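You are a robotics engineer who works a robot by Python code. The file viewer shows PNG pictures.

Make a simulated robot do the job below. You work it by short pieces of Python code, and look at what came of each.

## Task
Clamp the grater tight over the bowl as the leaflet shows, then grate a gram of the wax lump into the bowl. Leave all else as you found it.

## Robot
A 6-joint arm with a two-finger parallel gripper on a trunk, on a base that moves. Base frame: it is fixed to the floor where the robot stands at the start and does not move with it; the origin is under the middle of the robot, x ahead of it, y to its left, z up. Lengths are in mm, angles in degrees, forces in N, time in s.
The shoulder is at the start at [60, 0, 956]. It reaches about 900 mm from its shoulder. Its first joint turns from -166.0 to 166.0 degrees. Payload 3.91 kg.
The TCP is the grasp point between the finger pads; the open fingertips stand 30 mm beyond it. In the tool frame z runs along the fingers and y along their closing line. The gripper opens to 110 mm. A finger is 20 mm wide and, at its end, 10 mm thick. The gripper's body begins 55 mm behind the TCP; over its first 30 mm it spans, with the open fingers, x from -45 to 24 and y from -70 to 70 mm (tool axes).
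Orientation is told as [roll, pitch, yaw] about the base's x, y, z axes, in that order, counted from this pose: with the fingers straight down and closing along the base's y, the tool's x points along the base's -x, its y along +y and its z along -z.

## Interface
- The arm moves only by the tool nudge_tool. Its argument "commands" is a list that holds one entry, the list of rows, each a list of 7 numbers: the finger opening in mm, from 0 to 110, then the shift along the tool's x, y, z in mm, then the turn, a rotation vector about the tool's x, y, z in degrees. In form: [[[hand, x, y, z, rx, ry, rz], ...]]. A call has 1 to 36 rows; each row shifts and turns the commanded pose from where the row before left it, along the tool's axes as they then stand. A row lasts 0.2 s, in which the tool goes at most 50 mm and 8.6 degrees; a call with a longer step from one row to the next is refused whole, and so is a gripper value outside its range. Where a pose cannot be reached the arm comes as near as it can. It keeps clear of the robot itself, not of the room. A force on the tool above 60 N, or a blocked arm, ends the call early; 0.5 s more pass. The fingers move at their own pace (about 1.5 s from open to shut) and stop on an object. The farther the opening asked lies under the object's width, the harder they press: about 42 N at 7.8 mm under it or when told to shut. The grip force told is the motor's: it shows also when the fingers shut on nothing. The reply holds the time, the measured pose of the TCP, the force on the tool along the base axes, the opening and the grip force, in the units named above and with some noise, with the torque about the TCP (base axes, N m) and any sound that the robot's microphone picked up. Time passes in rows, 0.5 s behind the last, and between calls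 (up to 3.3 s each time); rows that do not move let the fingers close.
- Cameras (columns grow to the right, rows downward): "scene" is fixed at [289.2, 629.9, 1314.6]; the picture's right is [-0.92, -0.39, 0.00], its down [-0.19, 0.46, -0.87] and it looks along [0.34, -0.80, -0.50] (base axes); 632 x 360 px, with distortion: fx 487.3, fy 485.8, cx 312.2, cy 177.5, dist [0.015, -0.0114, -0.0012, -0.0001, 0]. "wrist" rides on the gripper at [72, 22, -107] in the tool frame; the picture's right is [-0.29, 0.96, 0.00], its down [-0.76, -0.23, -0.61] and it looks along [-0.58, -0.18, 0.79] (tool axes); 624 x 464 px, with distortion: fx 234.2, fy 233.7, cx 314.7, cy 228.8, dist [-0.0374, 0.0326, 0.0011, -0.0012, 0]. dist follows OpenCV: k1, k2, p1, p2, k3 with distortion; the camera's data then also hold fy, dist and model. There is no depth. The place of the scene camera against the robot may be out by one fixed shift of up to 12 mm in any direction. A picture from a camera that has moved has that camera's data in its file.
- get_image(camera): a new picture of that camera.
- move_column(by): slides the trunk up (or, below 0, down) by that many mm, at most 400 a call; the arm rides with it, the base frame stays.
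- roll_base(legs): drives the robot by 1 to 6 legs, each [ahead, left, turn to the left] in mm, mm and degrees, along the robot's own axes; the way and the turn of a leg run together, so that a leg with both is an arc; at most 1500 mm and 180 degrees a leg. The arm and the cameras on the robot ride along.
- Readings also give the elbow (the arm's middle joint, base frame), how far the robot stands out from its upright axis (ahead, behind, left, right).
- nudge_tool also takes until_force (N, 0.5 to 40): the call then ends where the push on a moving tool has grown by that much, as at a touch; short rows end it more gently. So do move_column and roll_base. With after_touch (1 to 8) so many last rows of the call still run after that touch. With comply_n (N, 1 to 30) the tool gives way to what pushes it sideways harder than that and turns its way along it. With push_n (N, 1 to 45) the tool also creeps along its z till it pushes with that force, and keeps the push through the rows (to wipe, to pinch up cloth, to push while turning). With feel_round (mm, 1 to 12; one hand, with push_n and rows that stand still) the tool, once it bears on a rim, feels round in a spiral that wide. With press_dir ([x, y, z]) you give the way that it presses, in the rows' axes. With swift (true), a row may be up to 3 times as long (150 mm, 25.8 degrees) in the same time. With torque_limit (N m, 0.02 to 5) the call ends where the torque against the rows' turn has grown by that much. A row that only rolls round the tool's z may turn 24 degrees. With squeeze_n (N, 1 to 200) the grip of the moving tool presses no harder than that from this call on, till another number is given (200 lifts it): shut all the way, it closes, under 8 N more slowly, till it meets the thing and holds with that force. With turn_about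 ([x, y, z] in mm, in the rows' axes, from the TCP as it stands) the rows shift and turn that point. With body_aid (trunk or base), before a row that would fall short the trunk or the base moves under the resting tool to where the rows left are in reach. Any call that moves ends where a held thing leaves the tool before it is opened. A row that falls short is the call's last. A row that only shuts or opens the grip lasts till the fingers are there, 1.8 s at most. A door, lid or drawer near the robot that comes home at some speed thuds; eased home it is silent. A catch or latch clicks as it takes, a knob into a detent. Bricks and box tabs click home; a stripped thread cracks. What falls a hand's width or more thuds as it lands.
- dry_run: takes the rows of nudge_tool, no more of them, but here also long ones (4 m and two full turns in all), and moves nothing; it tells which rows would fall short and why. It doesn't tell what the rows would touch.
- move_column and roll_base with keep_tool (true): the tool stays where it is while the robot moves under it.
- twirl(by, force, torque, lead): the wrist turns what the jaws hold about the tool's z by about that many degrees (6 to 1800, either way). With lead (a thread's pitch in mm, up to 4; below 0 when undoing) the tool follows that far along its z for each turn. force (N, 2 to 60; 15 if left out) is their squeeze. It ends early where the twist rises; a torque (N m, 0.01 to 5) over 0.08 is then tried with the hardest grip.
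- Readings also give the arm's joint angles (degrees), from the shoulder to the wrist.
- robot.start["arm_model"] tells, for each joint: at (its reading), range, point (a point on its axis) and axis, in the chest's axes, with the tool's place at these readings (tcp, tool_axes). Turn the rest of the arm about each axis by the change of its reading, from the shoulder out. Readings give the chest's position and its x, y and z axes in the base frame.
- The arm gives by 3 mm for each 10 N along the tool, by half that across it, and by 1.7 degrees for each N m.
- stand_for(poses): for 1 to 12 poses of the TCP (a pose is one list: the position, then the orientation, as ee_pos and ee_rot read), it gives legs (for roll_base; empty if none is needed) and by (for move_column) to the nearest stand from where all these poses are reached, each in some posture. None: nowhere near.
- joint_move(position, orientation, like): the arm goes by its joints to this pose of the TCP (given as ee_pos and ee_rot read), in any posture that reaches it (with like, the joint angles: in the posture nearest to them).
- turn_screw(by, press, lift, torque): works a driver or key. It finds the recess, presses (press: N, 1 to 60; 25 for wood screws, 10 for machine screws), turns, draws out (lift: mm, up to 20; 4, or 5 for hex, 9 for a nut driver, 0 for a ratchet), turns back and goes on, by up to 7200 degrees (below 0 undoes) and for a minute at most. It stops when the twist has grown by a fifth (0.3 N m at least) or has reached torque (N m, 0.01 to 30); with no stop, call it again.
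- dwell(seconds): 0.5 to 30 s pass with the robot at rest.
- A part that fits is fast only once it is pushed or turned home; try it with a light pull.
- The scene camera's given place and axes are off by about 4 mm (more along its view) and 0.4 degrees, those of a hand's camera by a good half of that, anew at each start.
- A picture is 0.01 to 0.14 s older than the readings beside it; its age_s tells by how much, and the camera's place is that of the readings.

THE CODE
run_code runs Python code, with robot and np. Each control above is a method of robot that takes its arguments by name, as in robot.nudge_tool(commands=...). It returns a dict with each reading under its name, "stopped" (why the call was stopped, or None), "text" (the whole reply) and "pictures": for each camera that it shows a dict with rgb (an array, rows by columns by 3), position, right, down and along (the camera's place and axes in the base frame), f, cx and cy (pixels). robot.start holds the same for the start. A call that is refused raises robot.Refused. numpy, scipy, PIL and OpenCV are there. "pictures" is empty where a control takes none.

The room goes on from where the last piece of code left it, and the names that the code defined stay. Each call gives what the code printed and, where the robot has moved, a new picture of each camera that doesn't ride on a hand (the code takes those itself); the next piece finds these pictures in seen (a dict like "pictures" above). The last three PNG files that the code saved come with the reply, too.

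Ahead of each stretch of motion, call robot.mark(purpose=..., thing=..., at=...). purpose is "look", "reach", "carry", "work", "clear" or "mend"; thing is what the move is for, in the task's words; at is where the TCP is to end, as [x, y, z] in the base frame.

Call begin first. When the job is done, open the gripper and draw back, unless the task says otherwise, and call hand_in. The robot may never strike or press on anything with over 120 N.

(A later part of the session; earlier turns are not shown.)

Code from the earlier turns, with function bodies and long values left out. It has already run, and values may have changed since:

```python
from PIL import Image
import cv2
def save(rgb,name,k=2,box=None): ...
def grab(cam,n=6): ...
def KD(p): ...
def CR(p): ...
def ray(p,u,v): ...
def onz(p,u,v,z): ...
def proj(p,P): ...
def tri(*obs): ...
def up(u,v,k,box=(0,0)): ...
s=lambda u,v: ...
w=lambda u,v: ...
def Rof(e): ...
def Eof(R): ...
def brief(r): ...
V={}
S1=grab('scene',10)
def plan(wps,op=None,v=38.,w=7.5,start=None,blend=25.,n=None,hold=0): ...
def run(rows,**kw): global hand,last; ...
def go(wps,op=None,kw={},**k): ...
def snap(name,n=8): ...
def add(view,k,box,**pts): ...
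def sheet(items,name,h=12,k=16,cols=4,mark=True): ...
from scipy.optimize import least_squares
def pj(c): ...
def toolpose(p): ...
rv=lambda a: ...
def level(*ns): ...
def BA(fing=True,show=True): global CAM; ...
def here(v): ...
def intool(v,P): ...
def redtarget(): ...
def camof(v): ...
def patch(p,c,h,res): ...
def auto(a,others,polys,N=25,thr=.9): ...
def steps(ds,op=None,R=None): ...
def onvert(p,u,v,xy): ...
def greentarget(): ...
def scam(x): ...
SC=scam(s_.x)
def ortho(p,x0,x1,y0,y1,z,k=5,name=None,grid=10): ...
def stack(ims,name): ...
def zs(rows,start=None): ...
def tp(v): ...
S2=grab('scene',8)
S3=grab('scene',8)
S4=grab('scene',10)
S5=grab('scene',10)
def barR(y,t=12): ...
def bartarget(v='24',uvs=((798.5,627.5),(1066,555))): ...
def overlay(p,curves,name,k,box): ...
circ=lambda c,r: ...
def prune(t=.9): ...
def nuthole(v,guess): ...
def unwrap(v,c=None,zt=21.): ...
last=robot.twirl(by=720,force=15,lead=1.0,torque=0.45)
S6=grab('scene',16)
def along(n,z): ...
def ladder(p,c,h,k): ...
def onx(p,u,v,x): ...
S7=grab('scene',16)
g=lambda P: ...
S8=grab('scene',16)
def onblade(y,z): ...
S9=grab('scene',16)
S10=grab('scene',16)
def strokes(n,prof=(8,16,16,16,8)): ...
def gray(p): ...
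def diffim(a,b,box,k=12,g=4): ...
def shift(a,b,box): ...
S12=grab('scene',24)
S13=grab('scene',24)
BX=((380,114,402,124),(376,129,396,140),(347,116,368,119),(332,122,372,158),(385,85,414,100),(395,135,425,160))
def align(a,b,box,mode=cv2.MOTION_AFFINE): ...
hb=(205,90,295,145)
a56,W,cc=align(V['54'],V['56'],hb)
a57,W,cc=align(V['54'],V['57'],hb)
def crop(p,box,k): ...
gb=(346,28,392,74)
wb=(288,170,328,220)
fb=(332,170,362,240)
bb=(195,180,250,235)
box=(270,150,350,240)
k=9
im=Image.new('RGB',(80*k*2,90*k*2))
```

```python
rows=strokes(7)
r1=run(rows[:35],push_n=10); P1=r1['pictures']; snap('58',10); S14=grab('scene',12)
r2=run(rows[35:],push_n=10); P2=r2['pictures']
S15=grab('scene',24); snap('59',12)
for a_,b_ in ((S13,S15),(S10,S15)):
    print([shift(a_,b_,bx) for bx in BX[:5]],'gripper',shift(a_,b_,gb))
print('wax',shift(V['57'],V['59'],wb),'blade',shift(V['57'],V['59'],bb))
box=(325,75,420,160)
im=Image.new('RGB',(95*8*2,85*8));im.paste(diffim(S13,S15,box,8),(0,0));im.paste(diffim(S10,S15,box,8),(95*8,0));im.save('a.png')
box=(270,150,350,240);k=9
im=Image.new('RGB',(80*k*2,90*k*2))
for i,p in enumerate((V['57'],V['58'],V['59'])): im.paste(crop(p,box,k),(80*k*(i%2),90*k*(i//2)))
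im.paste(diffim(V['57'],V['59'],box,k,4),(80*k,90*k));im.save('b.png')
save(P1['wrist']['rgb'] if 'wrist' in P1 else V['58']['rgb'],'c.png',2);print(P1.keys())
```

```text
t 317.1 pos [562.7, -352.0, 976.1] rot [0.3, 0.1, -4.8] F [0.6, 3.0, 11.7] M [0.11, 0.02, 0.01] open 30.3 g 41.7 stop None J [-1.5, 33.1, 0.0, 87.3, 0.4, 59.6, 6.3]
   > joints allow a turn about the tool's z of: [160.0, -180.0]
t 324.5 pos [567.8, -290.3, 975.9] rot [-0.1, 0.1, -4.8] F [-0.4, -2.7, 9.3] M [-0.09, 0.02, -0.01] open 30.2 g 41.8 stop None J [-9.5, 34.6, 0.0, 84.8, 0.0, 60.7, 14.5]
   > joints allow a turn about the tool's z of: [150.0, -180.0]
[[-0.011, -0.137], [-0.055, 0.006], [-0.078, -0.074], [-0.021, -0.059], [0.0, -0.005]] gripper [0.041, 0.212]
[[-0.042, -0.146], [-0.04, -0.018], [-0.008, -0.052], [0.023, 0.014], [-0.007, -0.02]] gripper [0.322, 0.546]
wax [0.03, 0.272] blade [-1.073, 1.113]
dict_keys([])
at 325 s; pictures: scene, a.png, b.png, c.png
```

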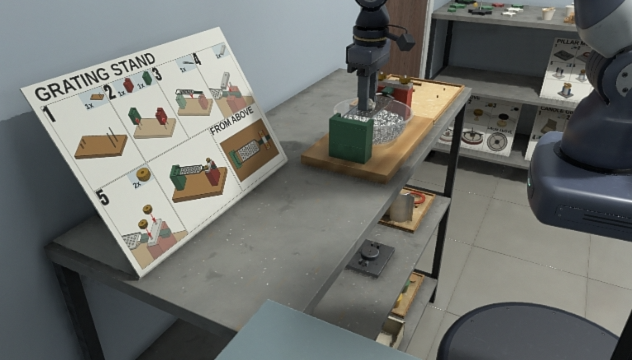

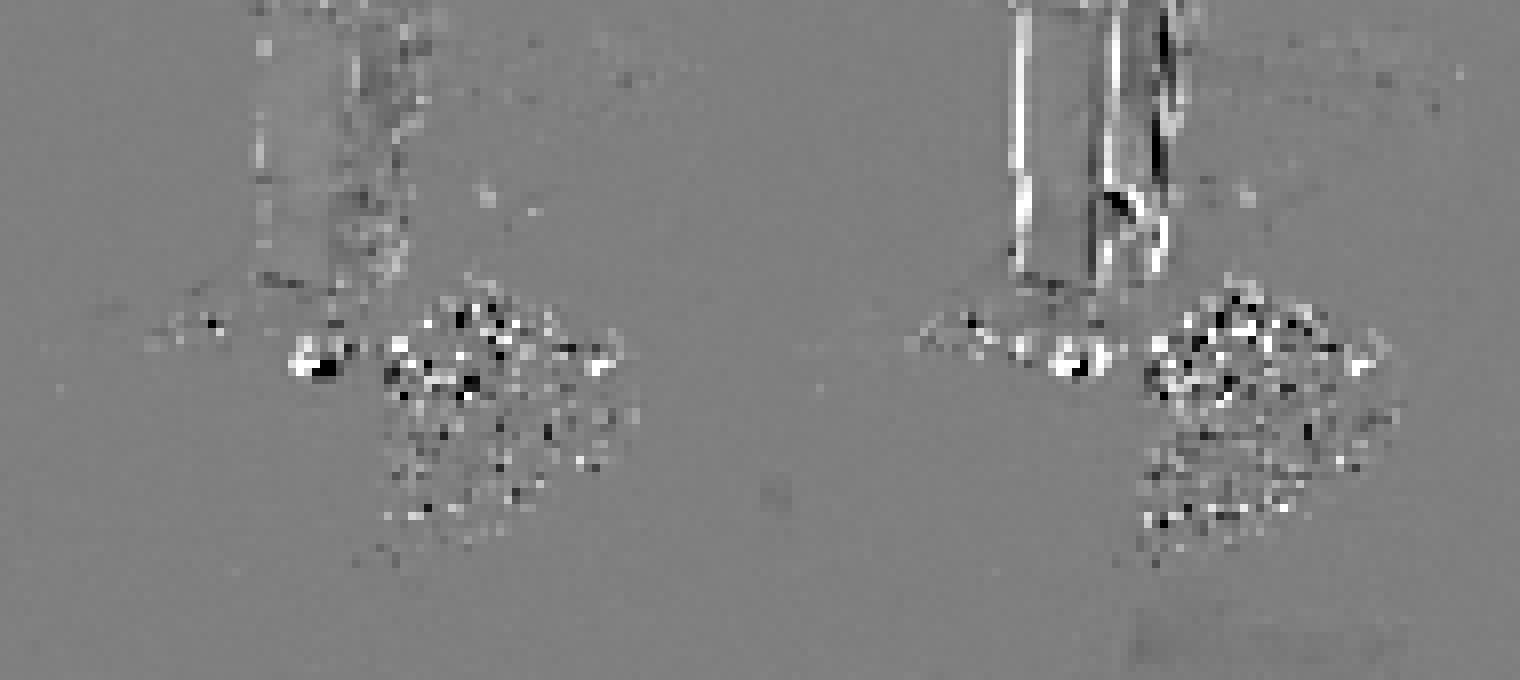

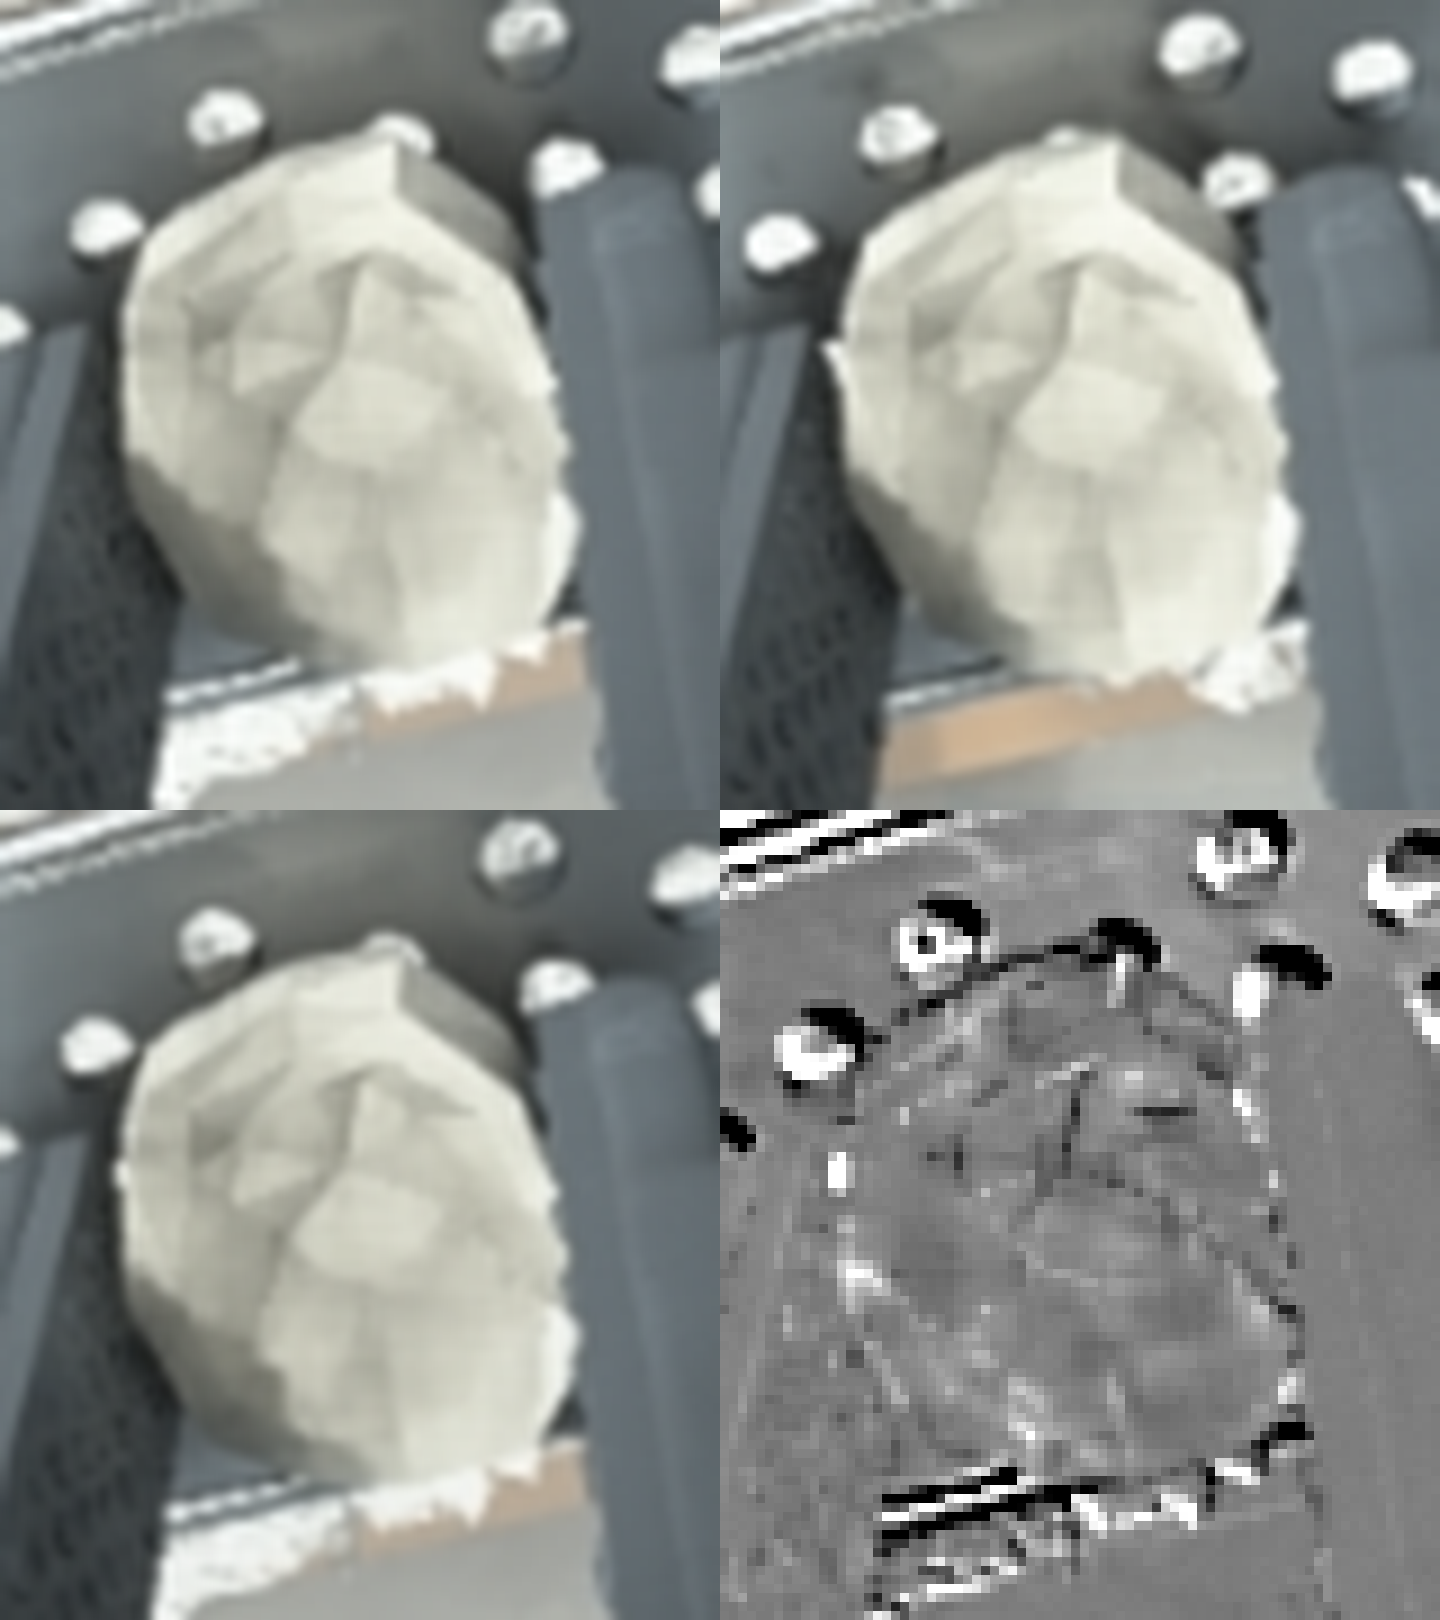

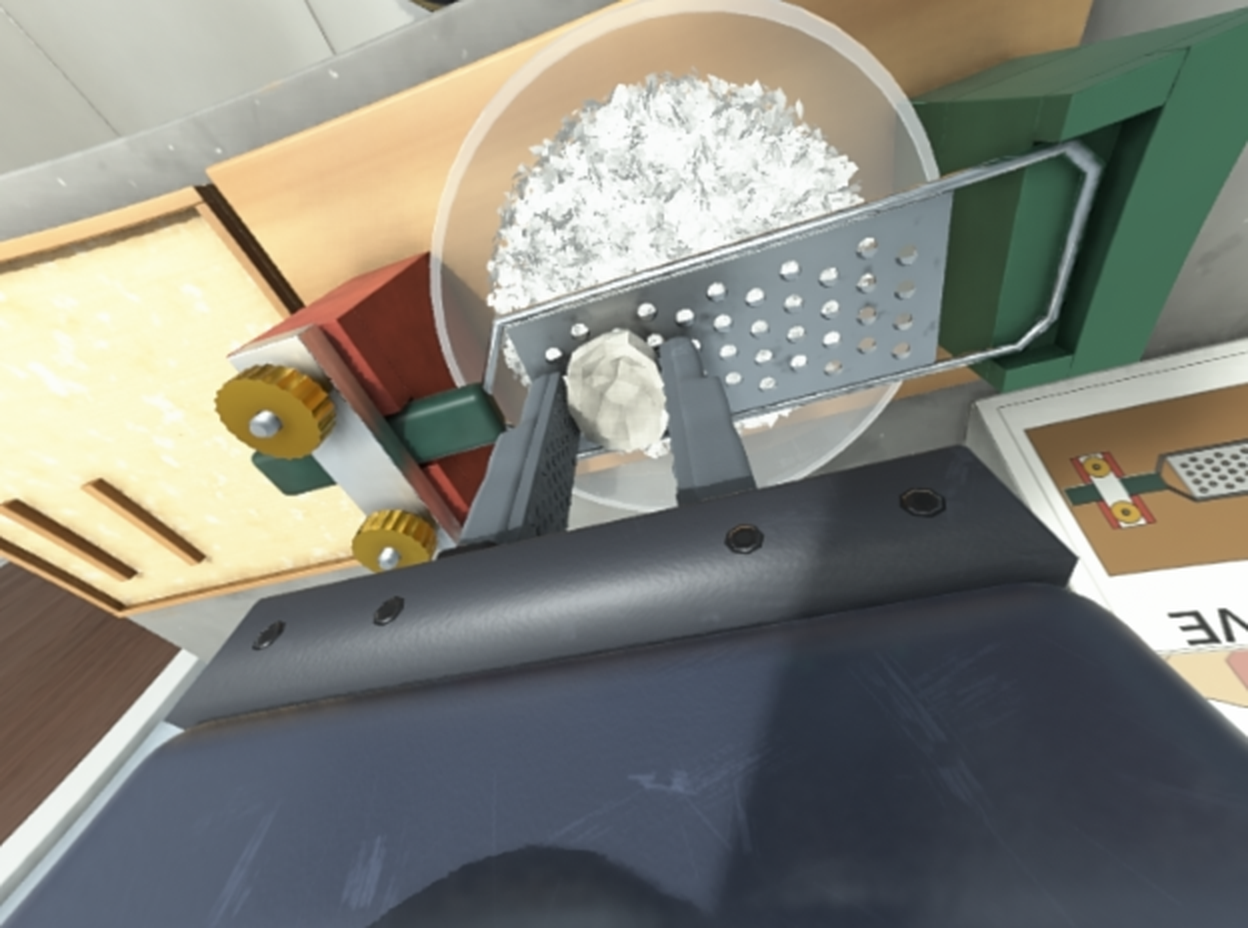

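```python
box=(342,104,410,136);k=16
im=Image.new('RGB',(68*k,32*k*3))
for i,p in enumerate((S10,S14,S15)): im.paste(crop(p,box,k),(0,32*k*i))
im.save('a.png')
a59,W,cc=align(V['54'],V['59'],hb);print(W,cc)
box=(165,60,355,185);k=4
def blur(p,s): return dict(p,rgb=cv2.GaussianBlur(p['rgb'].astype(np.float32),(0,0),s))
im=Image.new('RGB',(190*k*2,125*k*2))
for i,p in enumerate((V['54'],a59)): im.paste(crop(p,box,k),(0,125*k*i))
for i,(p,q) in enumerate(((V['54'],a57),(V['54'],a59))): im.paste(diffim(blur(p,1),blur(q,1),box,k,6),(190*k,125*k*i))
im.save('b.png')
for uv_ in ((364,120),(375,118),(386,113),(400,120),(390,124),(350,117)): print(uv_,onz(SC,*uv_,900).round(0))
print(proj(SC,[[562.7,-327.8,900],[567,-290,900],[562,-354,900],[562.7,-327.8,901]]))
```

```text
[[ 1.01 -0.    0.38]
 [ 0.    1.    0.15]] 0.9471927644900179
(364, 120) [ 579. -321.  900.]
(375, 118) [ 560. -342.  900.]
(386, 113) [ 546. -380.  900.]
(400, 120) [ 507. -352.  900.]
(390, 124) [ 521. -321.  900.]
(350, 117) [ 613. -326.  900.]
[[372.2  120.1 ]
 [365.04 126.11]
 [375.95 115.97]
 [372.23 119.67]]
at 325 s; pictures: a.png, b.png
```

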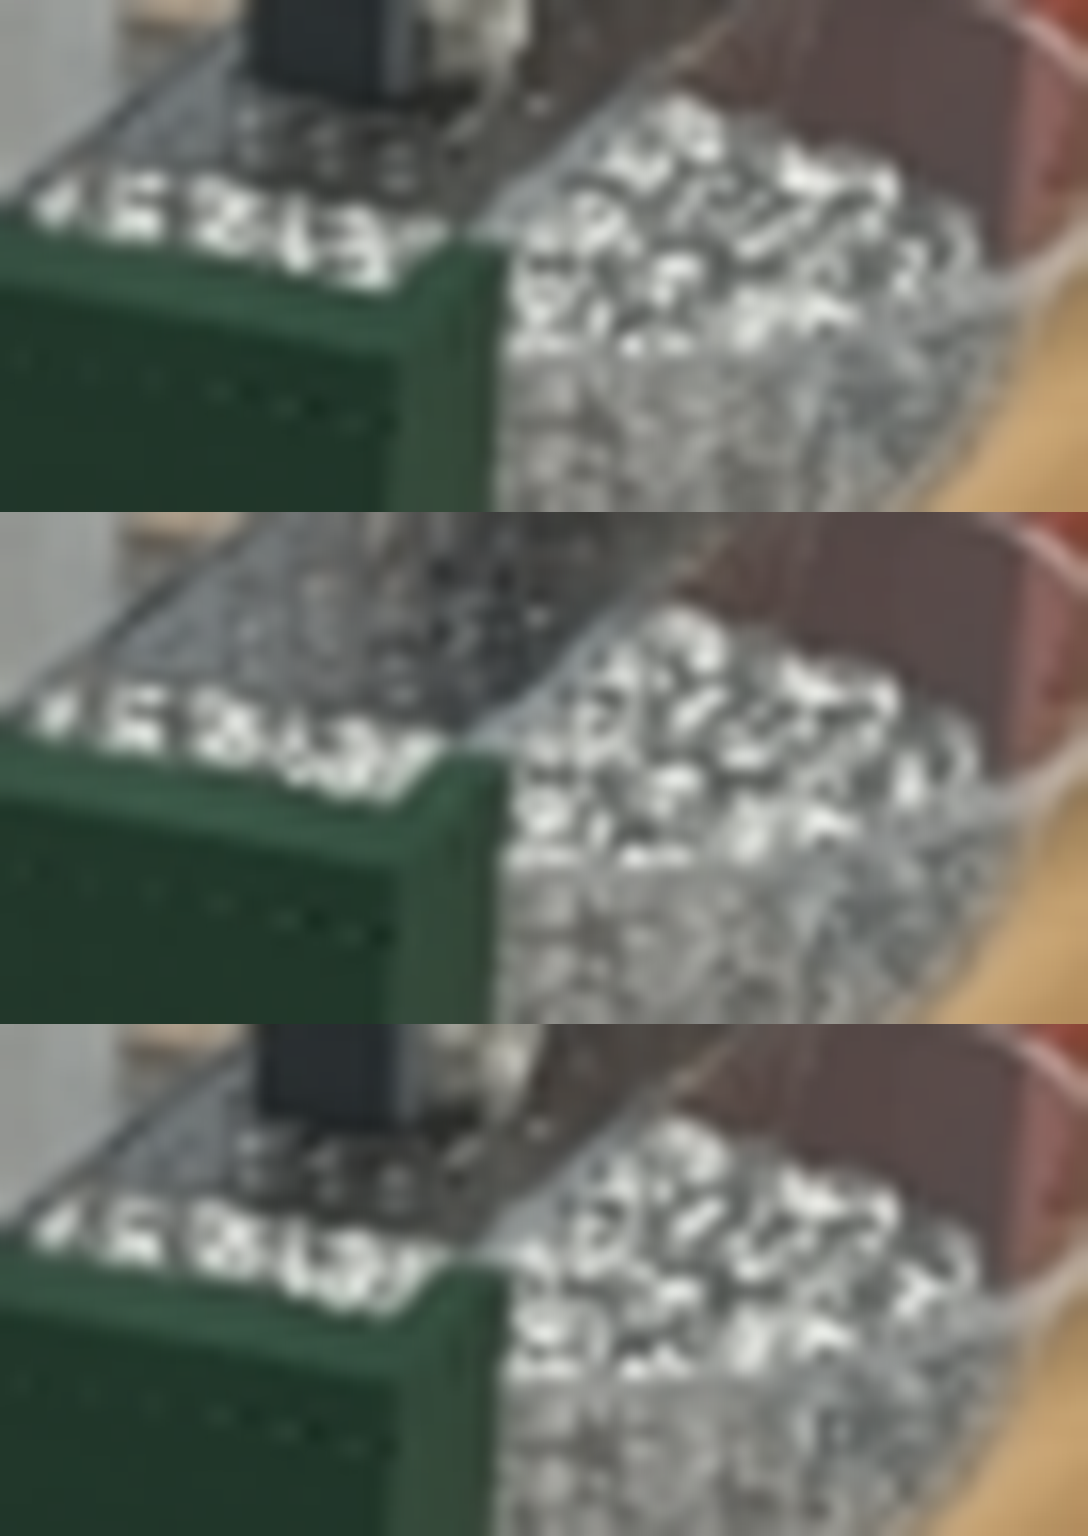

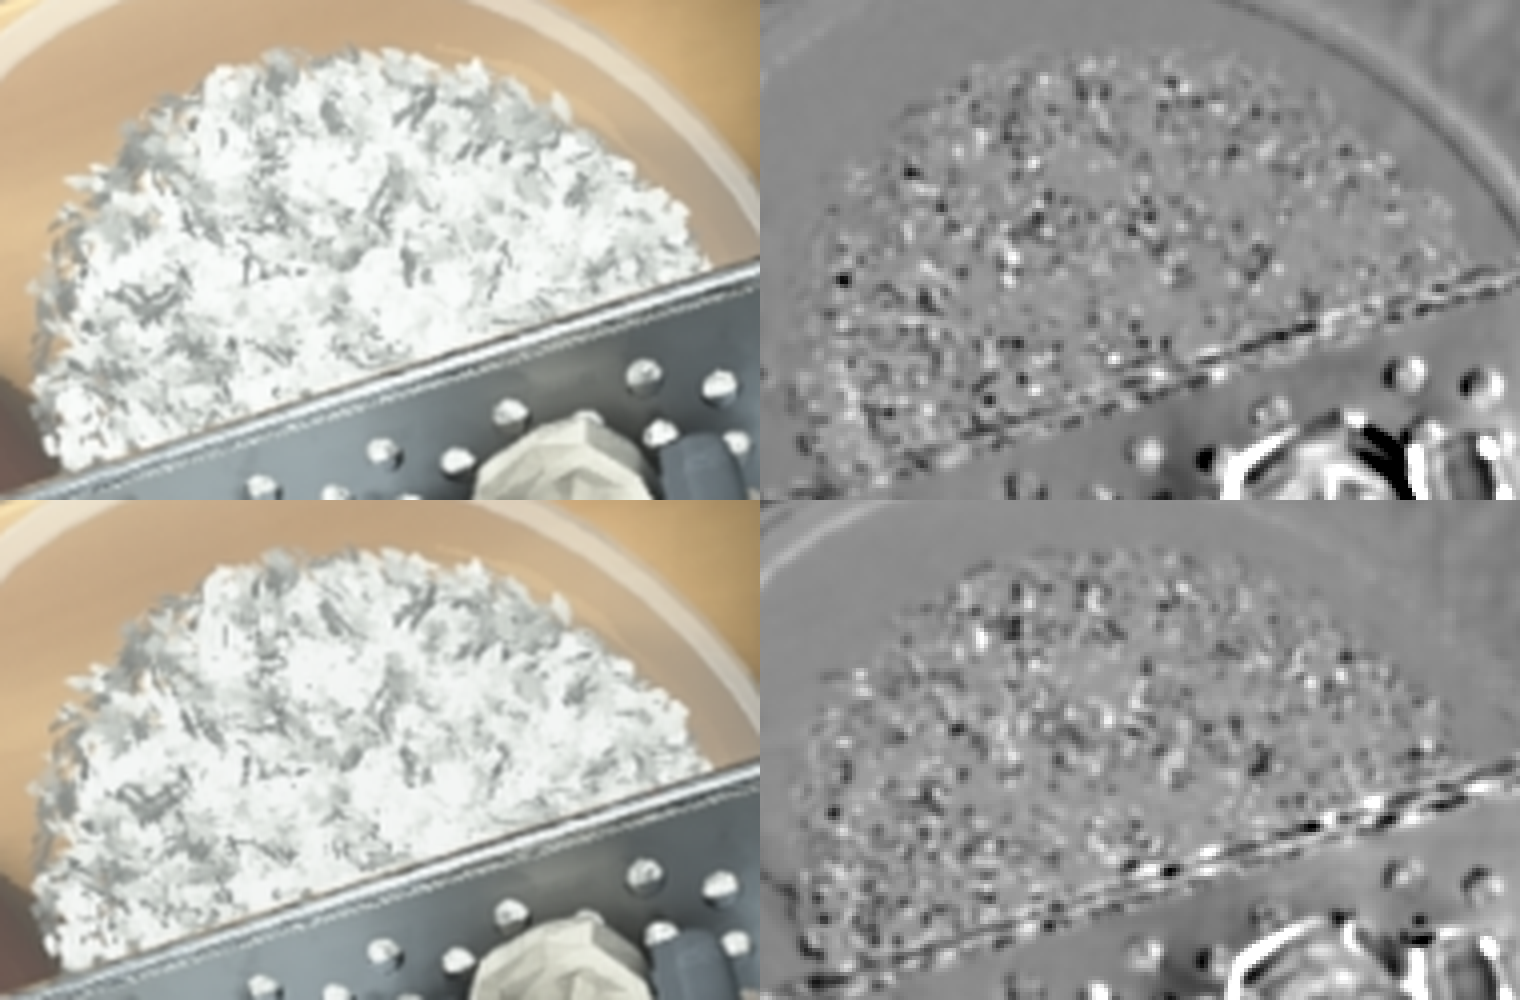

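```python
c0=camof('54');print(c0['position'],V['54']['r']['ee_pos'],V['54']['r']['contact_force'])
def g8(p,ref=None):
    g_=gray(p)
    if ref is not None: g_=g_*np.median(gray(ref))/np.median(g_)
    return np.clip(cv2.GaussianBlur(g_,(0,0),.7),0,255).astype(np.uint8)
# regions (polygon in 2x image coords, z)
REG=[([(385,365),(560,335),(530,400),(495,465),(420,480)],942.5),([(575,315),(700,290),(715,355),(690,330),(600,335)],942.5),
     ([(785,185),(945,135),(930,410),(865,425),(800,410)],945),([(420,160),(600,160),(660,230),(400,320),(365,260)],902),
     ([(5,480),(150,480),(150,600),(5,600)],848),([(40,420),(170,420),(170,495),(40,495)],972),([(215,545),(295,545),(270,590),(215,590)],972),
     ([(60,190),(110,190),(110,240),(60,240)],855),([(10,100),(330,40),(330,110),(10,220)],840.7),([(1000,60),(1230,60),(1230,320),(1000,320)],840.7),([(255,425),(365,425),(365,500),(255,500)],947)]
I0=g8(V['54']);pts=[];P3=[]
for poly,z in REG:
    m=np.zeros(I0.shape,np.uint8);cv2.fillPoly(m,[np.array(poly)//2],255)
    f_=cv2.goodFeaturesToTrack(I0,25,.15,5,mask=m)
    if f_ is None: continue
    for q in f_[:,0]: pts.append(q);P3.append(onz(c0,*q,z))
pts=np.array(pts,np.float32);P3=np.array(P3);print(len(pts))
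def relpose(name):
    I1=g8(V[name],V['54']);q,st_,e=cv2.calcOpticalFlowPyrLK(I0,I1,pts,None,winSize=(11,11),maxLevel=1,criteria=(3,60,1e-4))
    def res(x):
        Rc=rv(x[3:])@CR(c0);c_=dict(c0,position=c0['position']+x[:3],right=Rc[:,0],down=Rc[:,1],along=Rc[:,2]);return (proj(c_,P3)-q).ravel()
    s_=least_squares(res,np.zeros(6),loss='soft_l1',f_scale=.1);x=s_.x
    Pw=np.array([567.3,-289,950.]);d=x[:3]+(rv(x[3:])-np.eye(3))@(Pw-c0['position'])
    return d.round(2),x[3:].round(2),np.median(abs(s_.fun)).round(3)
for n_ in ('55','56','57','59'): print(n_,relpose(n_),V[n_]['r']['ee_pos'])
# wax features
m=np.zeros(I0.shape,np.uint8);cv2.fillPoly(m,[np.array([(290,182),(303,172),(314,172),(322,184),(326,205),(310,214),(296,205)])],255)
Iw=g8(V['56']);fw=cv2.goodFeaturesToTrack(Iw,14,.08,4,mask=m)[:,0]
print(fw.tolist())
for n_ in ('54','57','58','59'):
    q,_,_=cv2.calcOpticalFlowPyrLK(Iw,g8(V[n_],V['56']),fw,None,winSize=(7,7),maxLevel=0,criteria=(3,60,1e-4));print(n_,(q-fw).round(2).tolist())
```

```text
[ 501.59 -260.   1080.54] [568.2, -289.9, 977.1] [-0.7, -1.0, 8.5]
92
55 (array([-0.24, -1.7 , -0.37]), array([-0.16,  0.12,  0.  ]), np.float64(0.078)) [567.6, -290.1, 978.0]
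56 (array([-0.24, -1.7 , -0.37]), array([-0.16,  0.12,  0.  ]), np.float64(0.077)) [567.6, -290.1, 978.0]
57 (array([-0.4 , -1.51, -0.79]), array([-0.23,  0.09, -0.03]), np.float64(0.079)) [567.4, -289.9, 977.6]
59 (array([-0.65, -0.73, -1.2 ]), array([-0.12,  0.13, -0.  ]), np.float64(0.095)) [567.8, -290.3, 975.9]
[[310.0, 180.0], [303.0, 189.0], [294.0, 185.0], [297.0, 192.0], [303.0, 178.0], [317.0, 181.0], [297.0, 181.0], [300.0, 195.0], [294.0, 189.0], [309.0, 188.0], [303.0, 199.0], [323.0, 197.0], [299.0, 199.0], [304.0, 184.0]]
54 [[-0.3499999940395355, -0.23000000417232513], [-0.05999999865889549, -0.07000000029802322], [-0.10000000149011612, -0.23999999463558197], [0.14000000059604645, 0.0], [-0.6700000166893005, -0.7099999785423279], [-0.33000001311302185, -0.27000001072883606], [0.3799999952316284, -0.6800000071525574], [-0.15000000596046448, 0.1599999964237213], [-0.1899999976158142, 0.10999999940395355], [-0.4699999988079071, -0.09000000357627869], [-0.10000000149011612, 0.07999999821186066], [0.009999999776482582, -0.009999999776482582], [0.009999999776482582, 0.09000000357627869], [-1.409999966621399, -0.7599999904632568]]
57 [[0.30000001192092896, 0.8899999856948853], [0.6299999952316284, -0.07000000029802322], [0.17000000178813934, 0.03999999910593033], [0.17000000178813934, 0.05000000074505806], [0.44999998807907104, 0.6800000071525574], [0.05999999865889549, 0.28999999165534973], [0.3499999940395355, 0.10999999940395355], [-0.05000000074505806, 0.2199999988079071], [0.2199999988079071, -0.23999999463558197], [0.20000000298023224, 0.15000000596046448], [-0.10000000149011612, 0.4099999964237213], [-1.350000023841858, 0.7200000286102295], [-0.11999999731779099, 0.3700000047683716], [0.5899999737739563, 0.36000001430511475]]
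58 [[0.23999999463558197, 1.1699999570846558], [0.6399999856948853, 0.11999999731779099], [-0.5199999809265137, 0.8999999761581421], [0.10999999940395355, 0.8600000143051147], [0.5600000023841858, 1.350000023841858], [-1.600000023841858, 0.05000000074505806], [-0.6200000047683716, 1.590000033378601], [-0.5, 1.25], [0.3100000023841858, -0.8199999928474426], [0.25999999046325684, -0.6100000143051147], [-0.7900000214576721, 0.3700000047683716], [-1.5700000524520874, -0.38999998569488525], [0.10000000149011612, -1.440000057220459], [1.1299999952316284, 0.8600000143051147]]
59 [[0.6200000047683716, 1.149999976158142], [0.4399999976158142, 0.4000000059604645], [0.4399999976158142, 0.4000000059604645], [0.5, 0.4300000071525574], [0.9300000071525574, 0.6700000166893005], [0.7699999809265137, 1.2699999809265137], [0.33000001311302185, 0.6499999761581421], [-0.1899999976158142, 0.6800000071525574], [0.550000011920929, 0.23999999463558197], [0.5600000023841858, 0.8500000238418579], [-0.23999999463558197, 0.7900000214576721], [-1.9700000286102295, 0.6800000071525574], [-0.27000001072883606, 0.7599999904632568], [0.8199999928474426, 0.5299999713897705]]
at 325 s; pictures: none, as the robot has not moved
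```

```python
def stretch(p,lo=130,hi=250): return dict(p,rgb=np.clip((p['rgb']-lo)*255/(hi-lo),0,255))
crop(stretch(V['58'],100),(235,25,440,175),7).save('a.png')
box=(342,104,410,136);k=11
im=Image.new('RGB',(68*k*2,32*k*3))
for i,(p,q) in enumerate(((S9,S10),(S10,S12),(S12,S13),(S13,S14),(S14,S15),(S10,S15))): im.paste(diffim(p,q,box,k,1.5),(68*k*(i%2),32*k*(i//2)))
im.save('b.png')
for n_ in V:
    try:
        c_=camof(n_);uv_=proj(c_,[562.7,-327.8,902])[0];d_=np.array([562.7,-327.8,902])-c_['position']
        if d_@c_['along']>0 and 0<uv_[0]<624 and 0<uv_[1]<260: print(n_,uv_.round(0),round(np.linalg.norm(d_)),c_['position'].round(0))
    except Exception as e: pass
```

```text
2 [374. 192.] 401 [ 357. -369. 1244.]
3 [450. 113.] 325 [ 463. -455. 1184.]
12 [333. 212.] 285 [ 599. -176. 1140.]
20 [269.  41.] 191 [ 587. -344. 1091.]
21 [264.  43.] 172 [ 588. -343. 1072.]
26 [271.  21.] 239 [ 580. -406. 1127.]
27 [260.   3.] 208 [ 580. -403. 1096.]
32 [366. 236.] 280 [ 551. -512. 1113.]
33 [369. 244.] 270 [ 552. -510. 1101.]
34 [368. 244.] 268 [ 552. -510. 1099.]
35 [443. 180.] 243 [ 513. -465. 1096.]
36 [442. 180.] 242 [ 512. -465. 1095.]
37 [457.  57.] 214 [ 519. -410. 1094.]
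38 [450.  37.] 210 [ 522. -403. 1094.]
39 [440.  17.] 208 [ 526. -397. 1094.]
40 [166.  34.] 213 [ 629. -389. 1094.]
46 [157.  88.] 221 [ 598. -434. 1092.]
47 [453.  59.] 213 [ 486. -380. 1094.]
48 [280. 171.] 253 [ 475. -267. 1131.]
49 [ 45. 256.] 265 [ 491. -106. 1029.]
52 [266. 174.] 207 [ 501. -258. 1087.]
53 [264. 176.] 202 [ 502. -260. 1083.]
54 [264. 176.] 201 [ 502. -260. 1081.]
55 [266. 176.] 202 [ 501. -260. 1082.]
56 [266. 176.] 202 [ 501. -260. 1082.]
57 [266. 176.] 202 [ 501. -260. 1081.]
58 [338. 154.] 190 [ 497. -323. 1080.]
59 [265. 176.] 200 [ 502. -260. 1080.]
at 325 s; pictures: a.png, b.png
```

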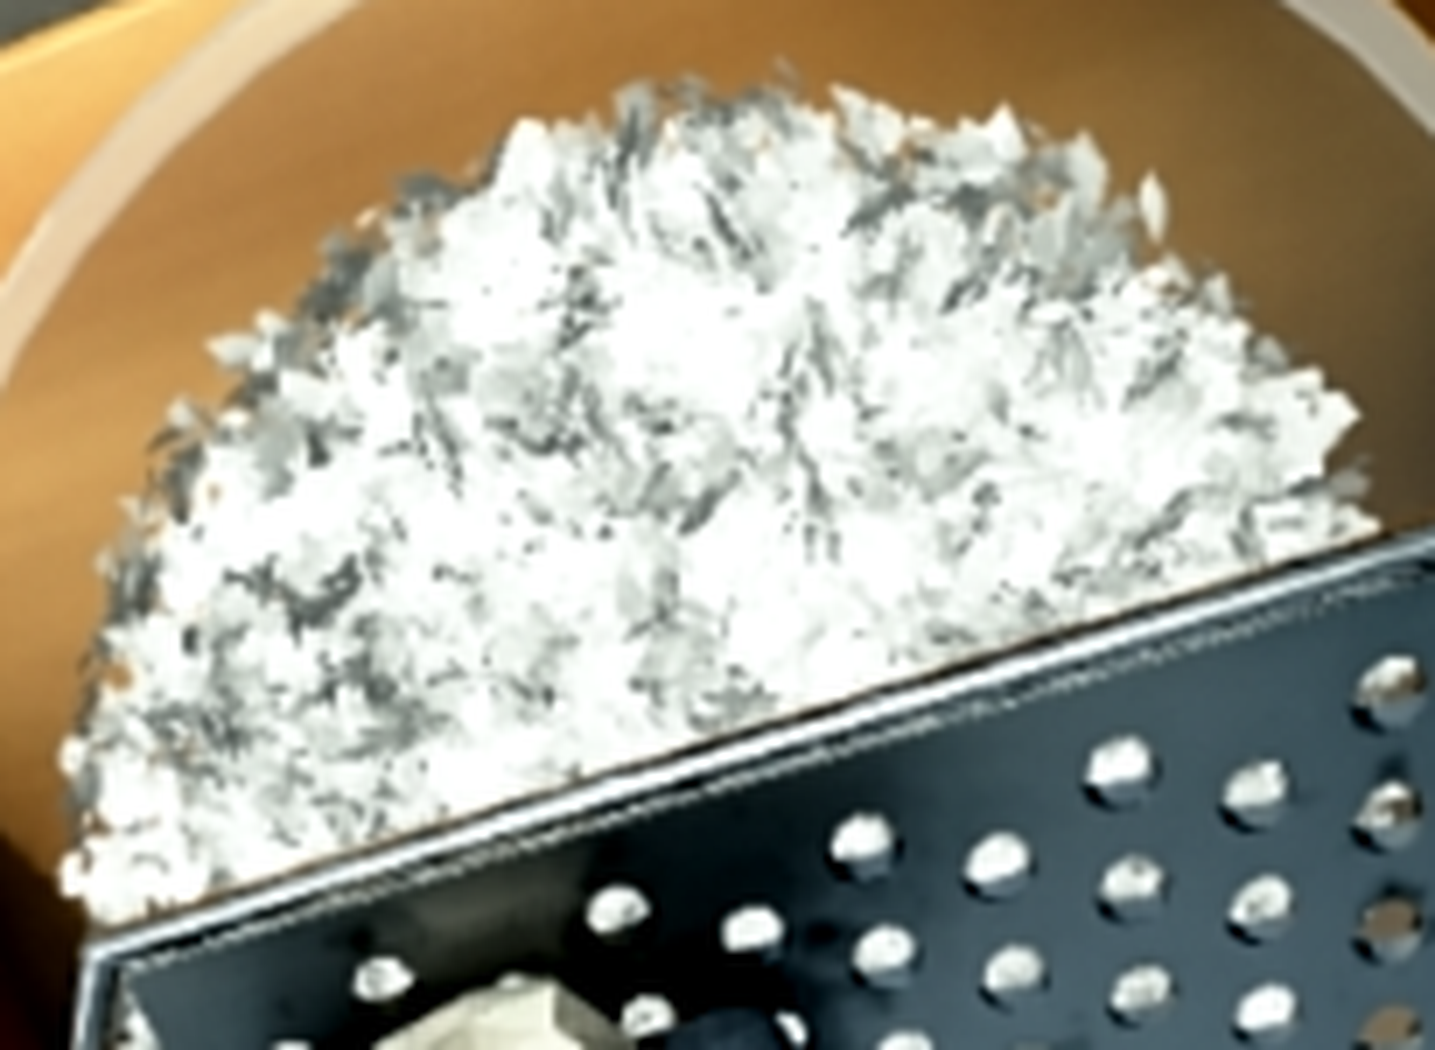

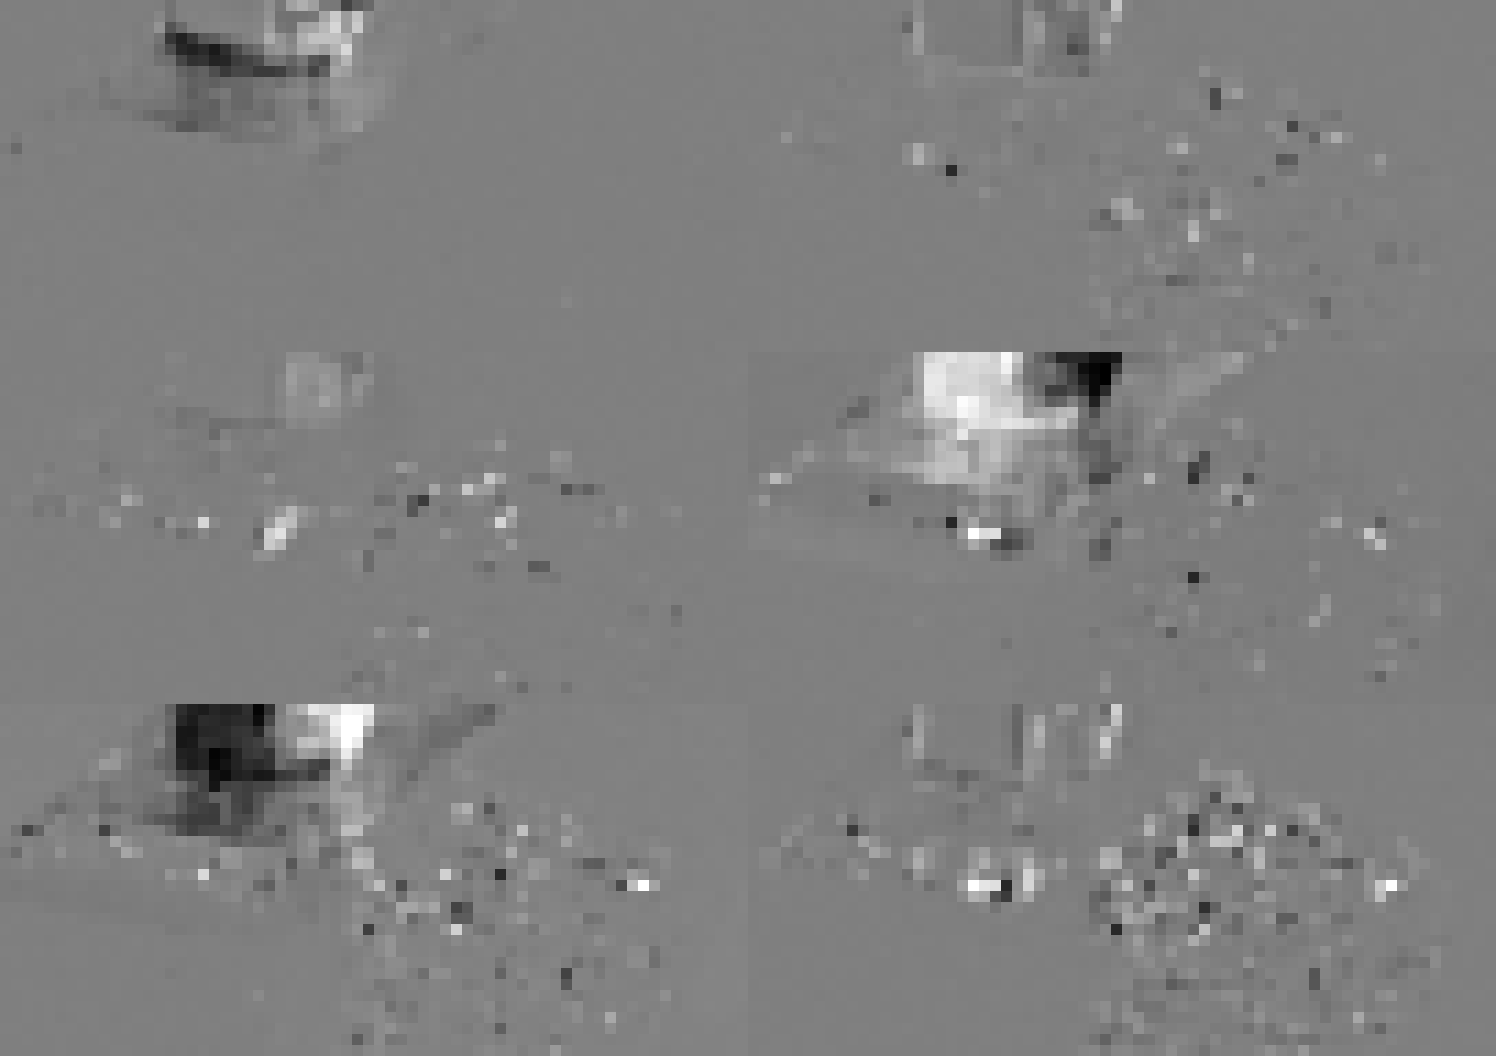

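```python
def orth(n_,z,res=.5,xr=(485,641),yr=(-406,-250)):
    c_=camof(n_) if isinstance(n_,str) else SC;img=(V[n_] if isinstance(n_,str) else n_)['rgb']
    xs=np.arange(xr[0],xr[1],res);ys=np.arange(yr[0],yr[1],res);XX,YY=np.meshgrid(xs,ys,indexing='ij')
    Pq=np.c_[XX.ravel(),YY.ravel(),np.broadcast_to(z,XX.shape).ravel()]
    K,D=KD(c_);cc=(Pq-c_['position'])@CR(c_);x=cc[:,0]/cc[:,2];y=cc[:,1]/cc[:,2];r2=x*x+y*y;D=np.ravel(D);f_=1+D[0]*r2+D[1]*r2*r2
    u_=K[0,0]*(x*f_+2*D[2]*x*y+D[3]*(r2+2*x*x))+K[0,2];v_=K[1,1]*(y*f_+D[2]*(r2+2*y*y)+2*D[3]*x*y)+K[1,2]
    return cv2.remap(img.astype(np.float32),u_.reshape(XX.shape).astype(np.float32),v_.reshape(XX.shape).astype(np.float32),cv2.INTER_CUBIC)
ims=[np.clip((orth(n_,902,1/3)-80)*255/175,0,255).astype(np.uint8) for n_ in ('2','3','12','20','58','59')]
Image.fromarray(np.vstack([np.hstack(ims[:3]),np.hstack(ims[3:])])).save('a.png')
def sweep(a_,b_,zr=np.arange(886,916,.5),sg=4):
    sc_=[]
    for z in zr:
        A=orth(a_,z).mean(2);Bq=orth(b_,z).mean(2);G_=lambda I:cv2.GaussianBlur(I,(0,0),sg)
        ma,mb=G_(A),G_(Bq);sc_.append((G_(A*Bq)-ma*mb)/np.sqrt((G_(A*A)-ma**2+9)*(G_(Bq*Bq)-mb**2+9)))
    sc_=np.array(sc_);return zr[sc_.argmax(0)],sc_.max(0)
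Z,C=sweep('58','59')
col_=cv2.applyColorMap(((Z-886)/30*255).astype(np.uint8),cv2.COLORMAP_JET)[...,::-1]*(C>.5)[...,None]
save(col_,'b.png',3)
```

```text
at 325 s; pictures: a.png, b.png
```

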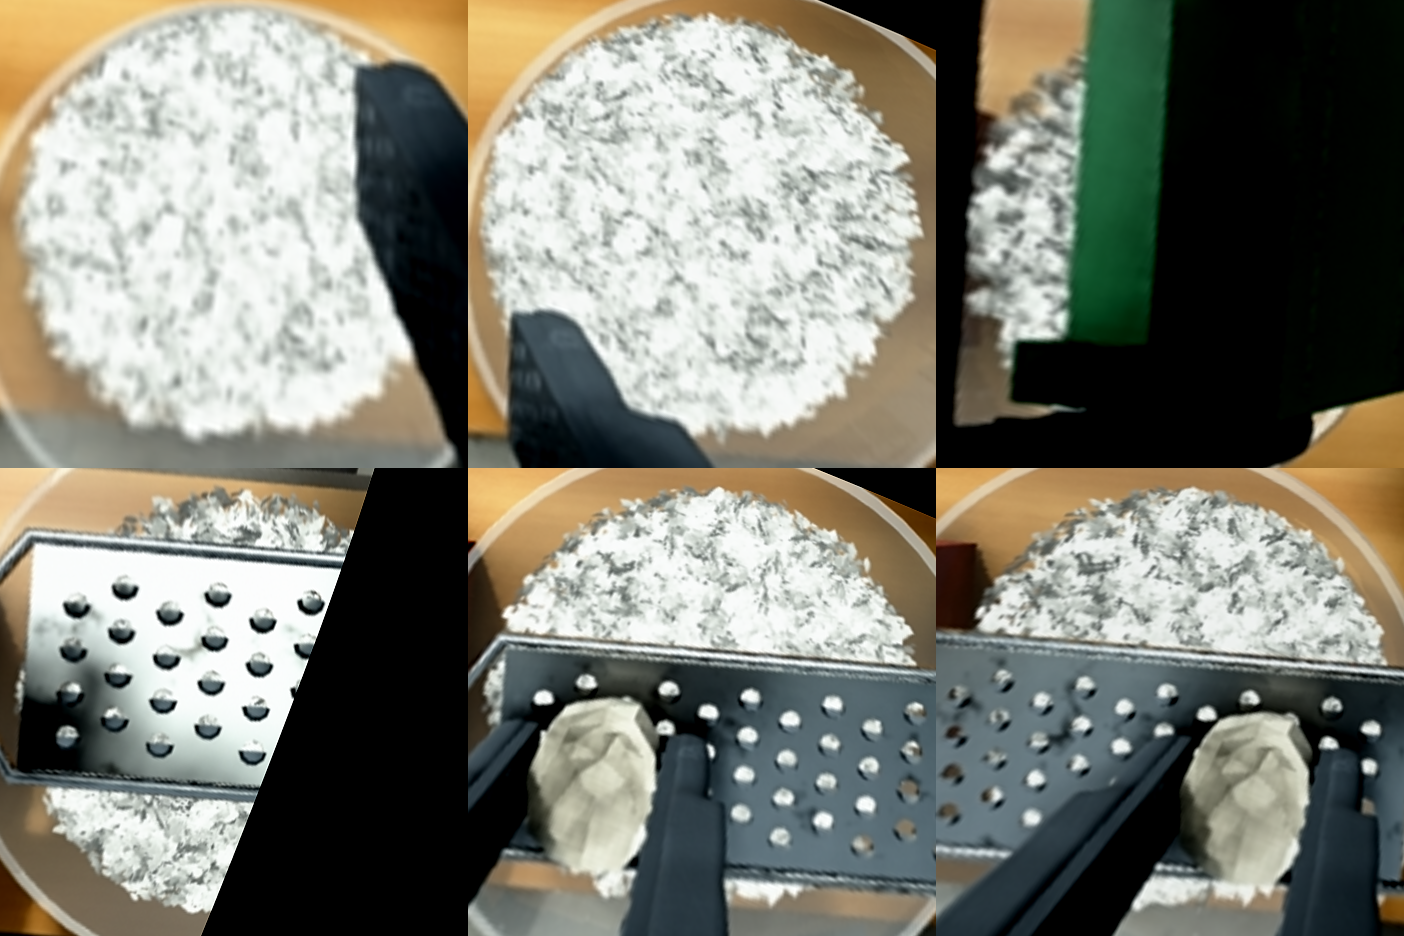

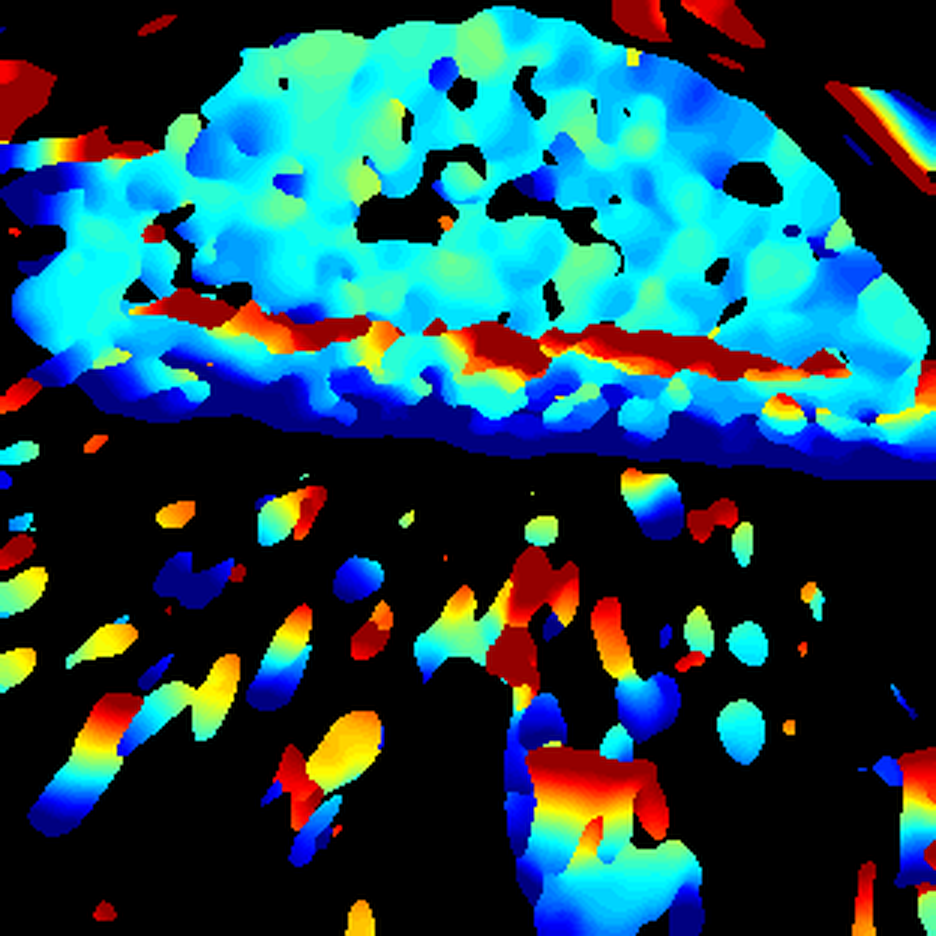

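```python
def chg(a,b):
    A,Bq=gray(a),gray(b);Bq=Bq*np.median(A)/np.median(Bq);return abs(Bq-A)
def om(img): return orth(dict(rgb=img),899,1/3)
tiles=[om(S10['rgb']),om(S15['rgb'])]
for a_,b_ in ((S10,S15),(S10,S12),(S12,S13),(S13,S15)):
    d_=np.clip(om(chg(a_,b_))*3,0,255);tiles.append(np.dstack([d_]*3))
tl=[]
for t_ in tiles:
    t_=np.ascontiguousarray(np.clip(t_,0,255).astype(np.uint8))
    f_=lambda x,y:(int((y+406)*3),int((x-485)*3))
    cv2.line(t_,f_(567.5,-290),f_(562.5,-353),(255,0,0),1);cv2.circle(t_,f_(567.5,-290),48,(255,0,0),1);cv2.circle(t_,f_(562.5,-353),48,(255,0,0),1);cv2.circle(t_,f_(562.7,-327.8),68*3,(0,120,255),1);tl.append(t_)
Image.fromarray(np.vstack([np.hstack(tl[:3]),np.hstack(tl[3:])])).save('a.png')
# earlier scene pictures: did the heap jitter during assembly?
box=(342,104,410,142);k=8
L=[S1,S2,S3,S4,S5,S6,S7,S8,S9]
L=[x if isinstance(x,dict) else dict(rgb=np.asarray(x,float)) for x in L]
im=Image.new('RGB',(68*k*2,38*k*4))
for i in range(8): im.paste(diffim(L[i],L[i+1],box,k,1.5),(68*k*(i%2),38*k*(i//2)))
im.save('b.png')
```

```text
at 325 s; pictures: a.png, b.png
```

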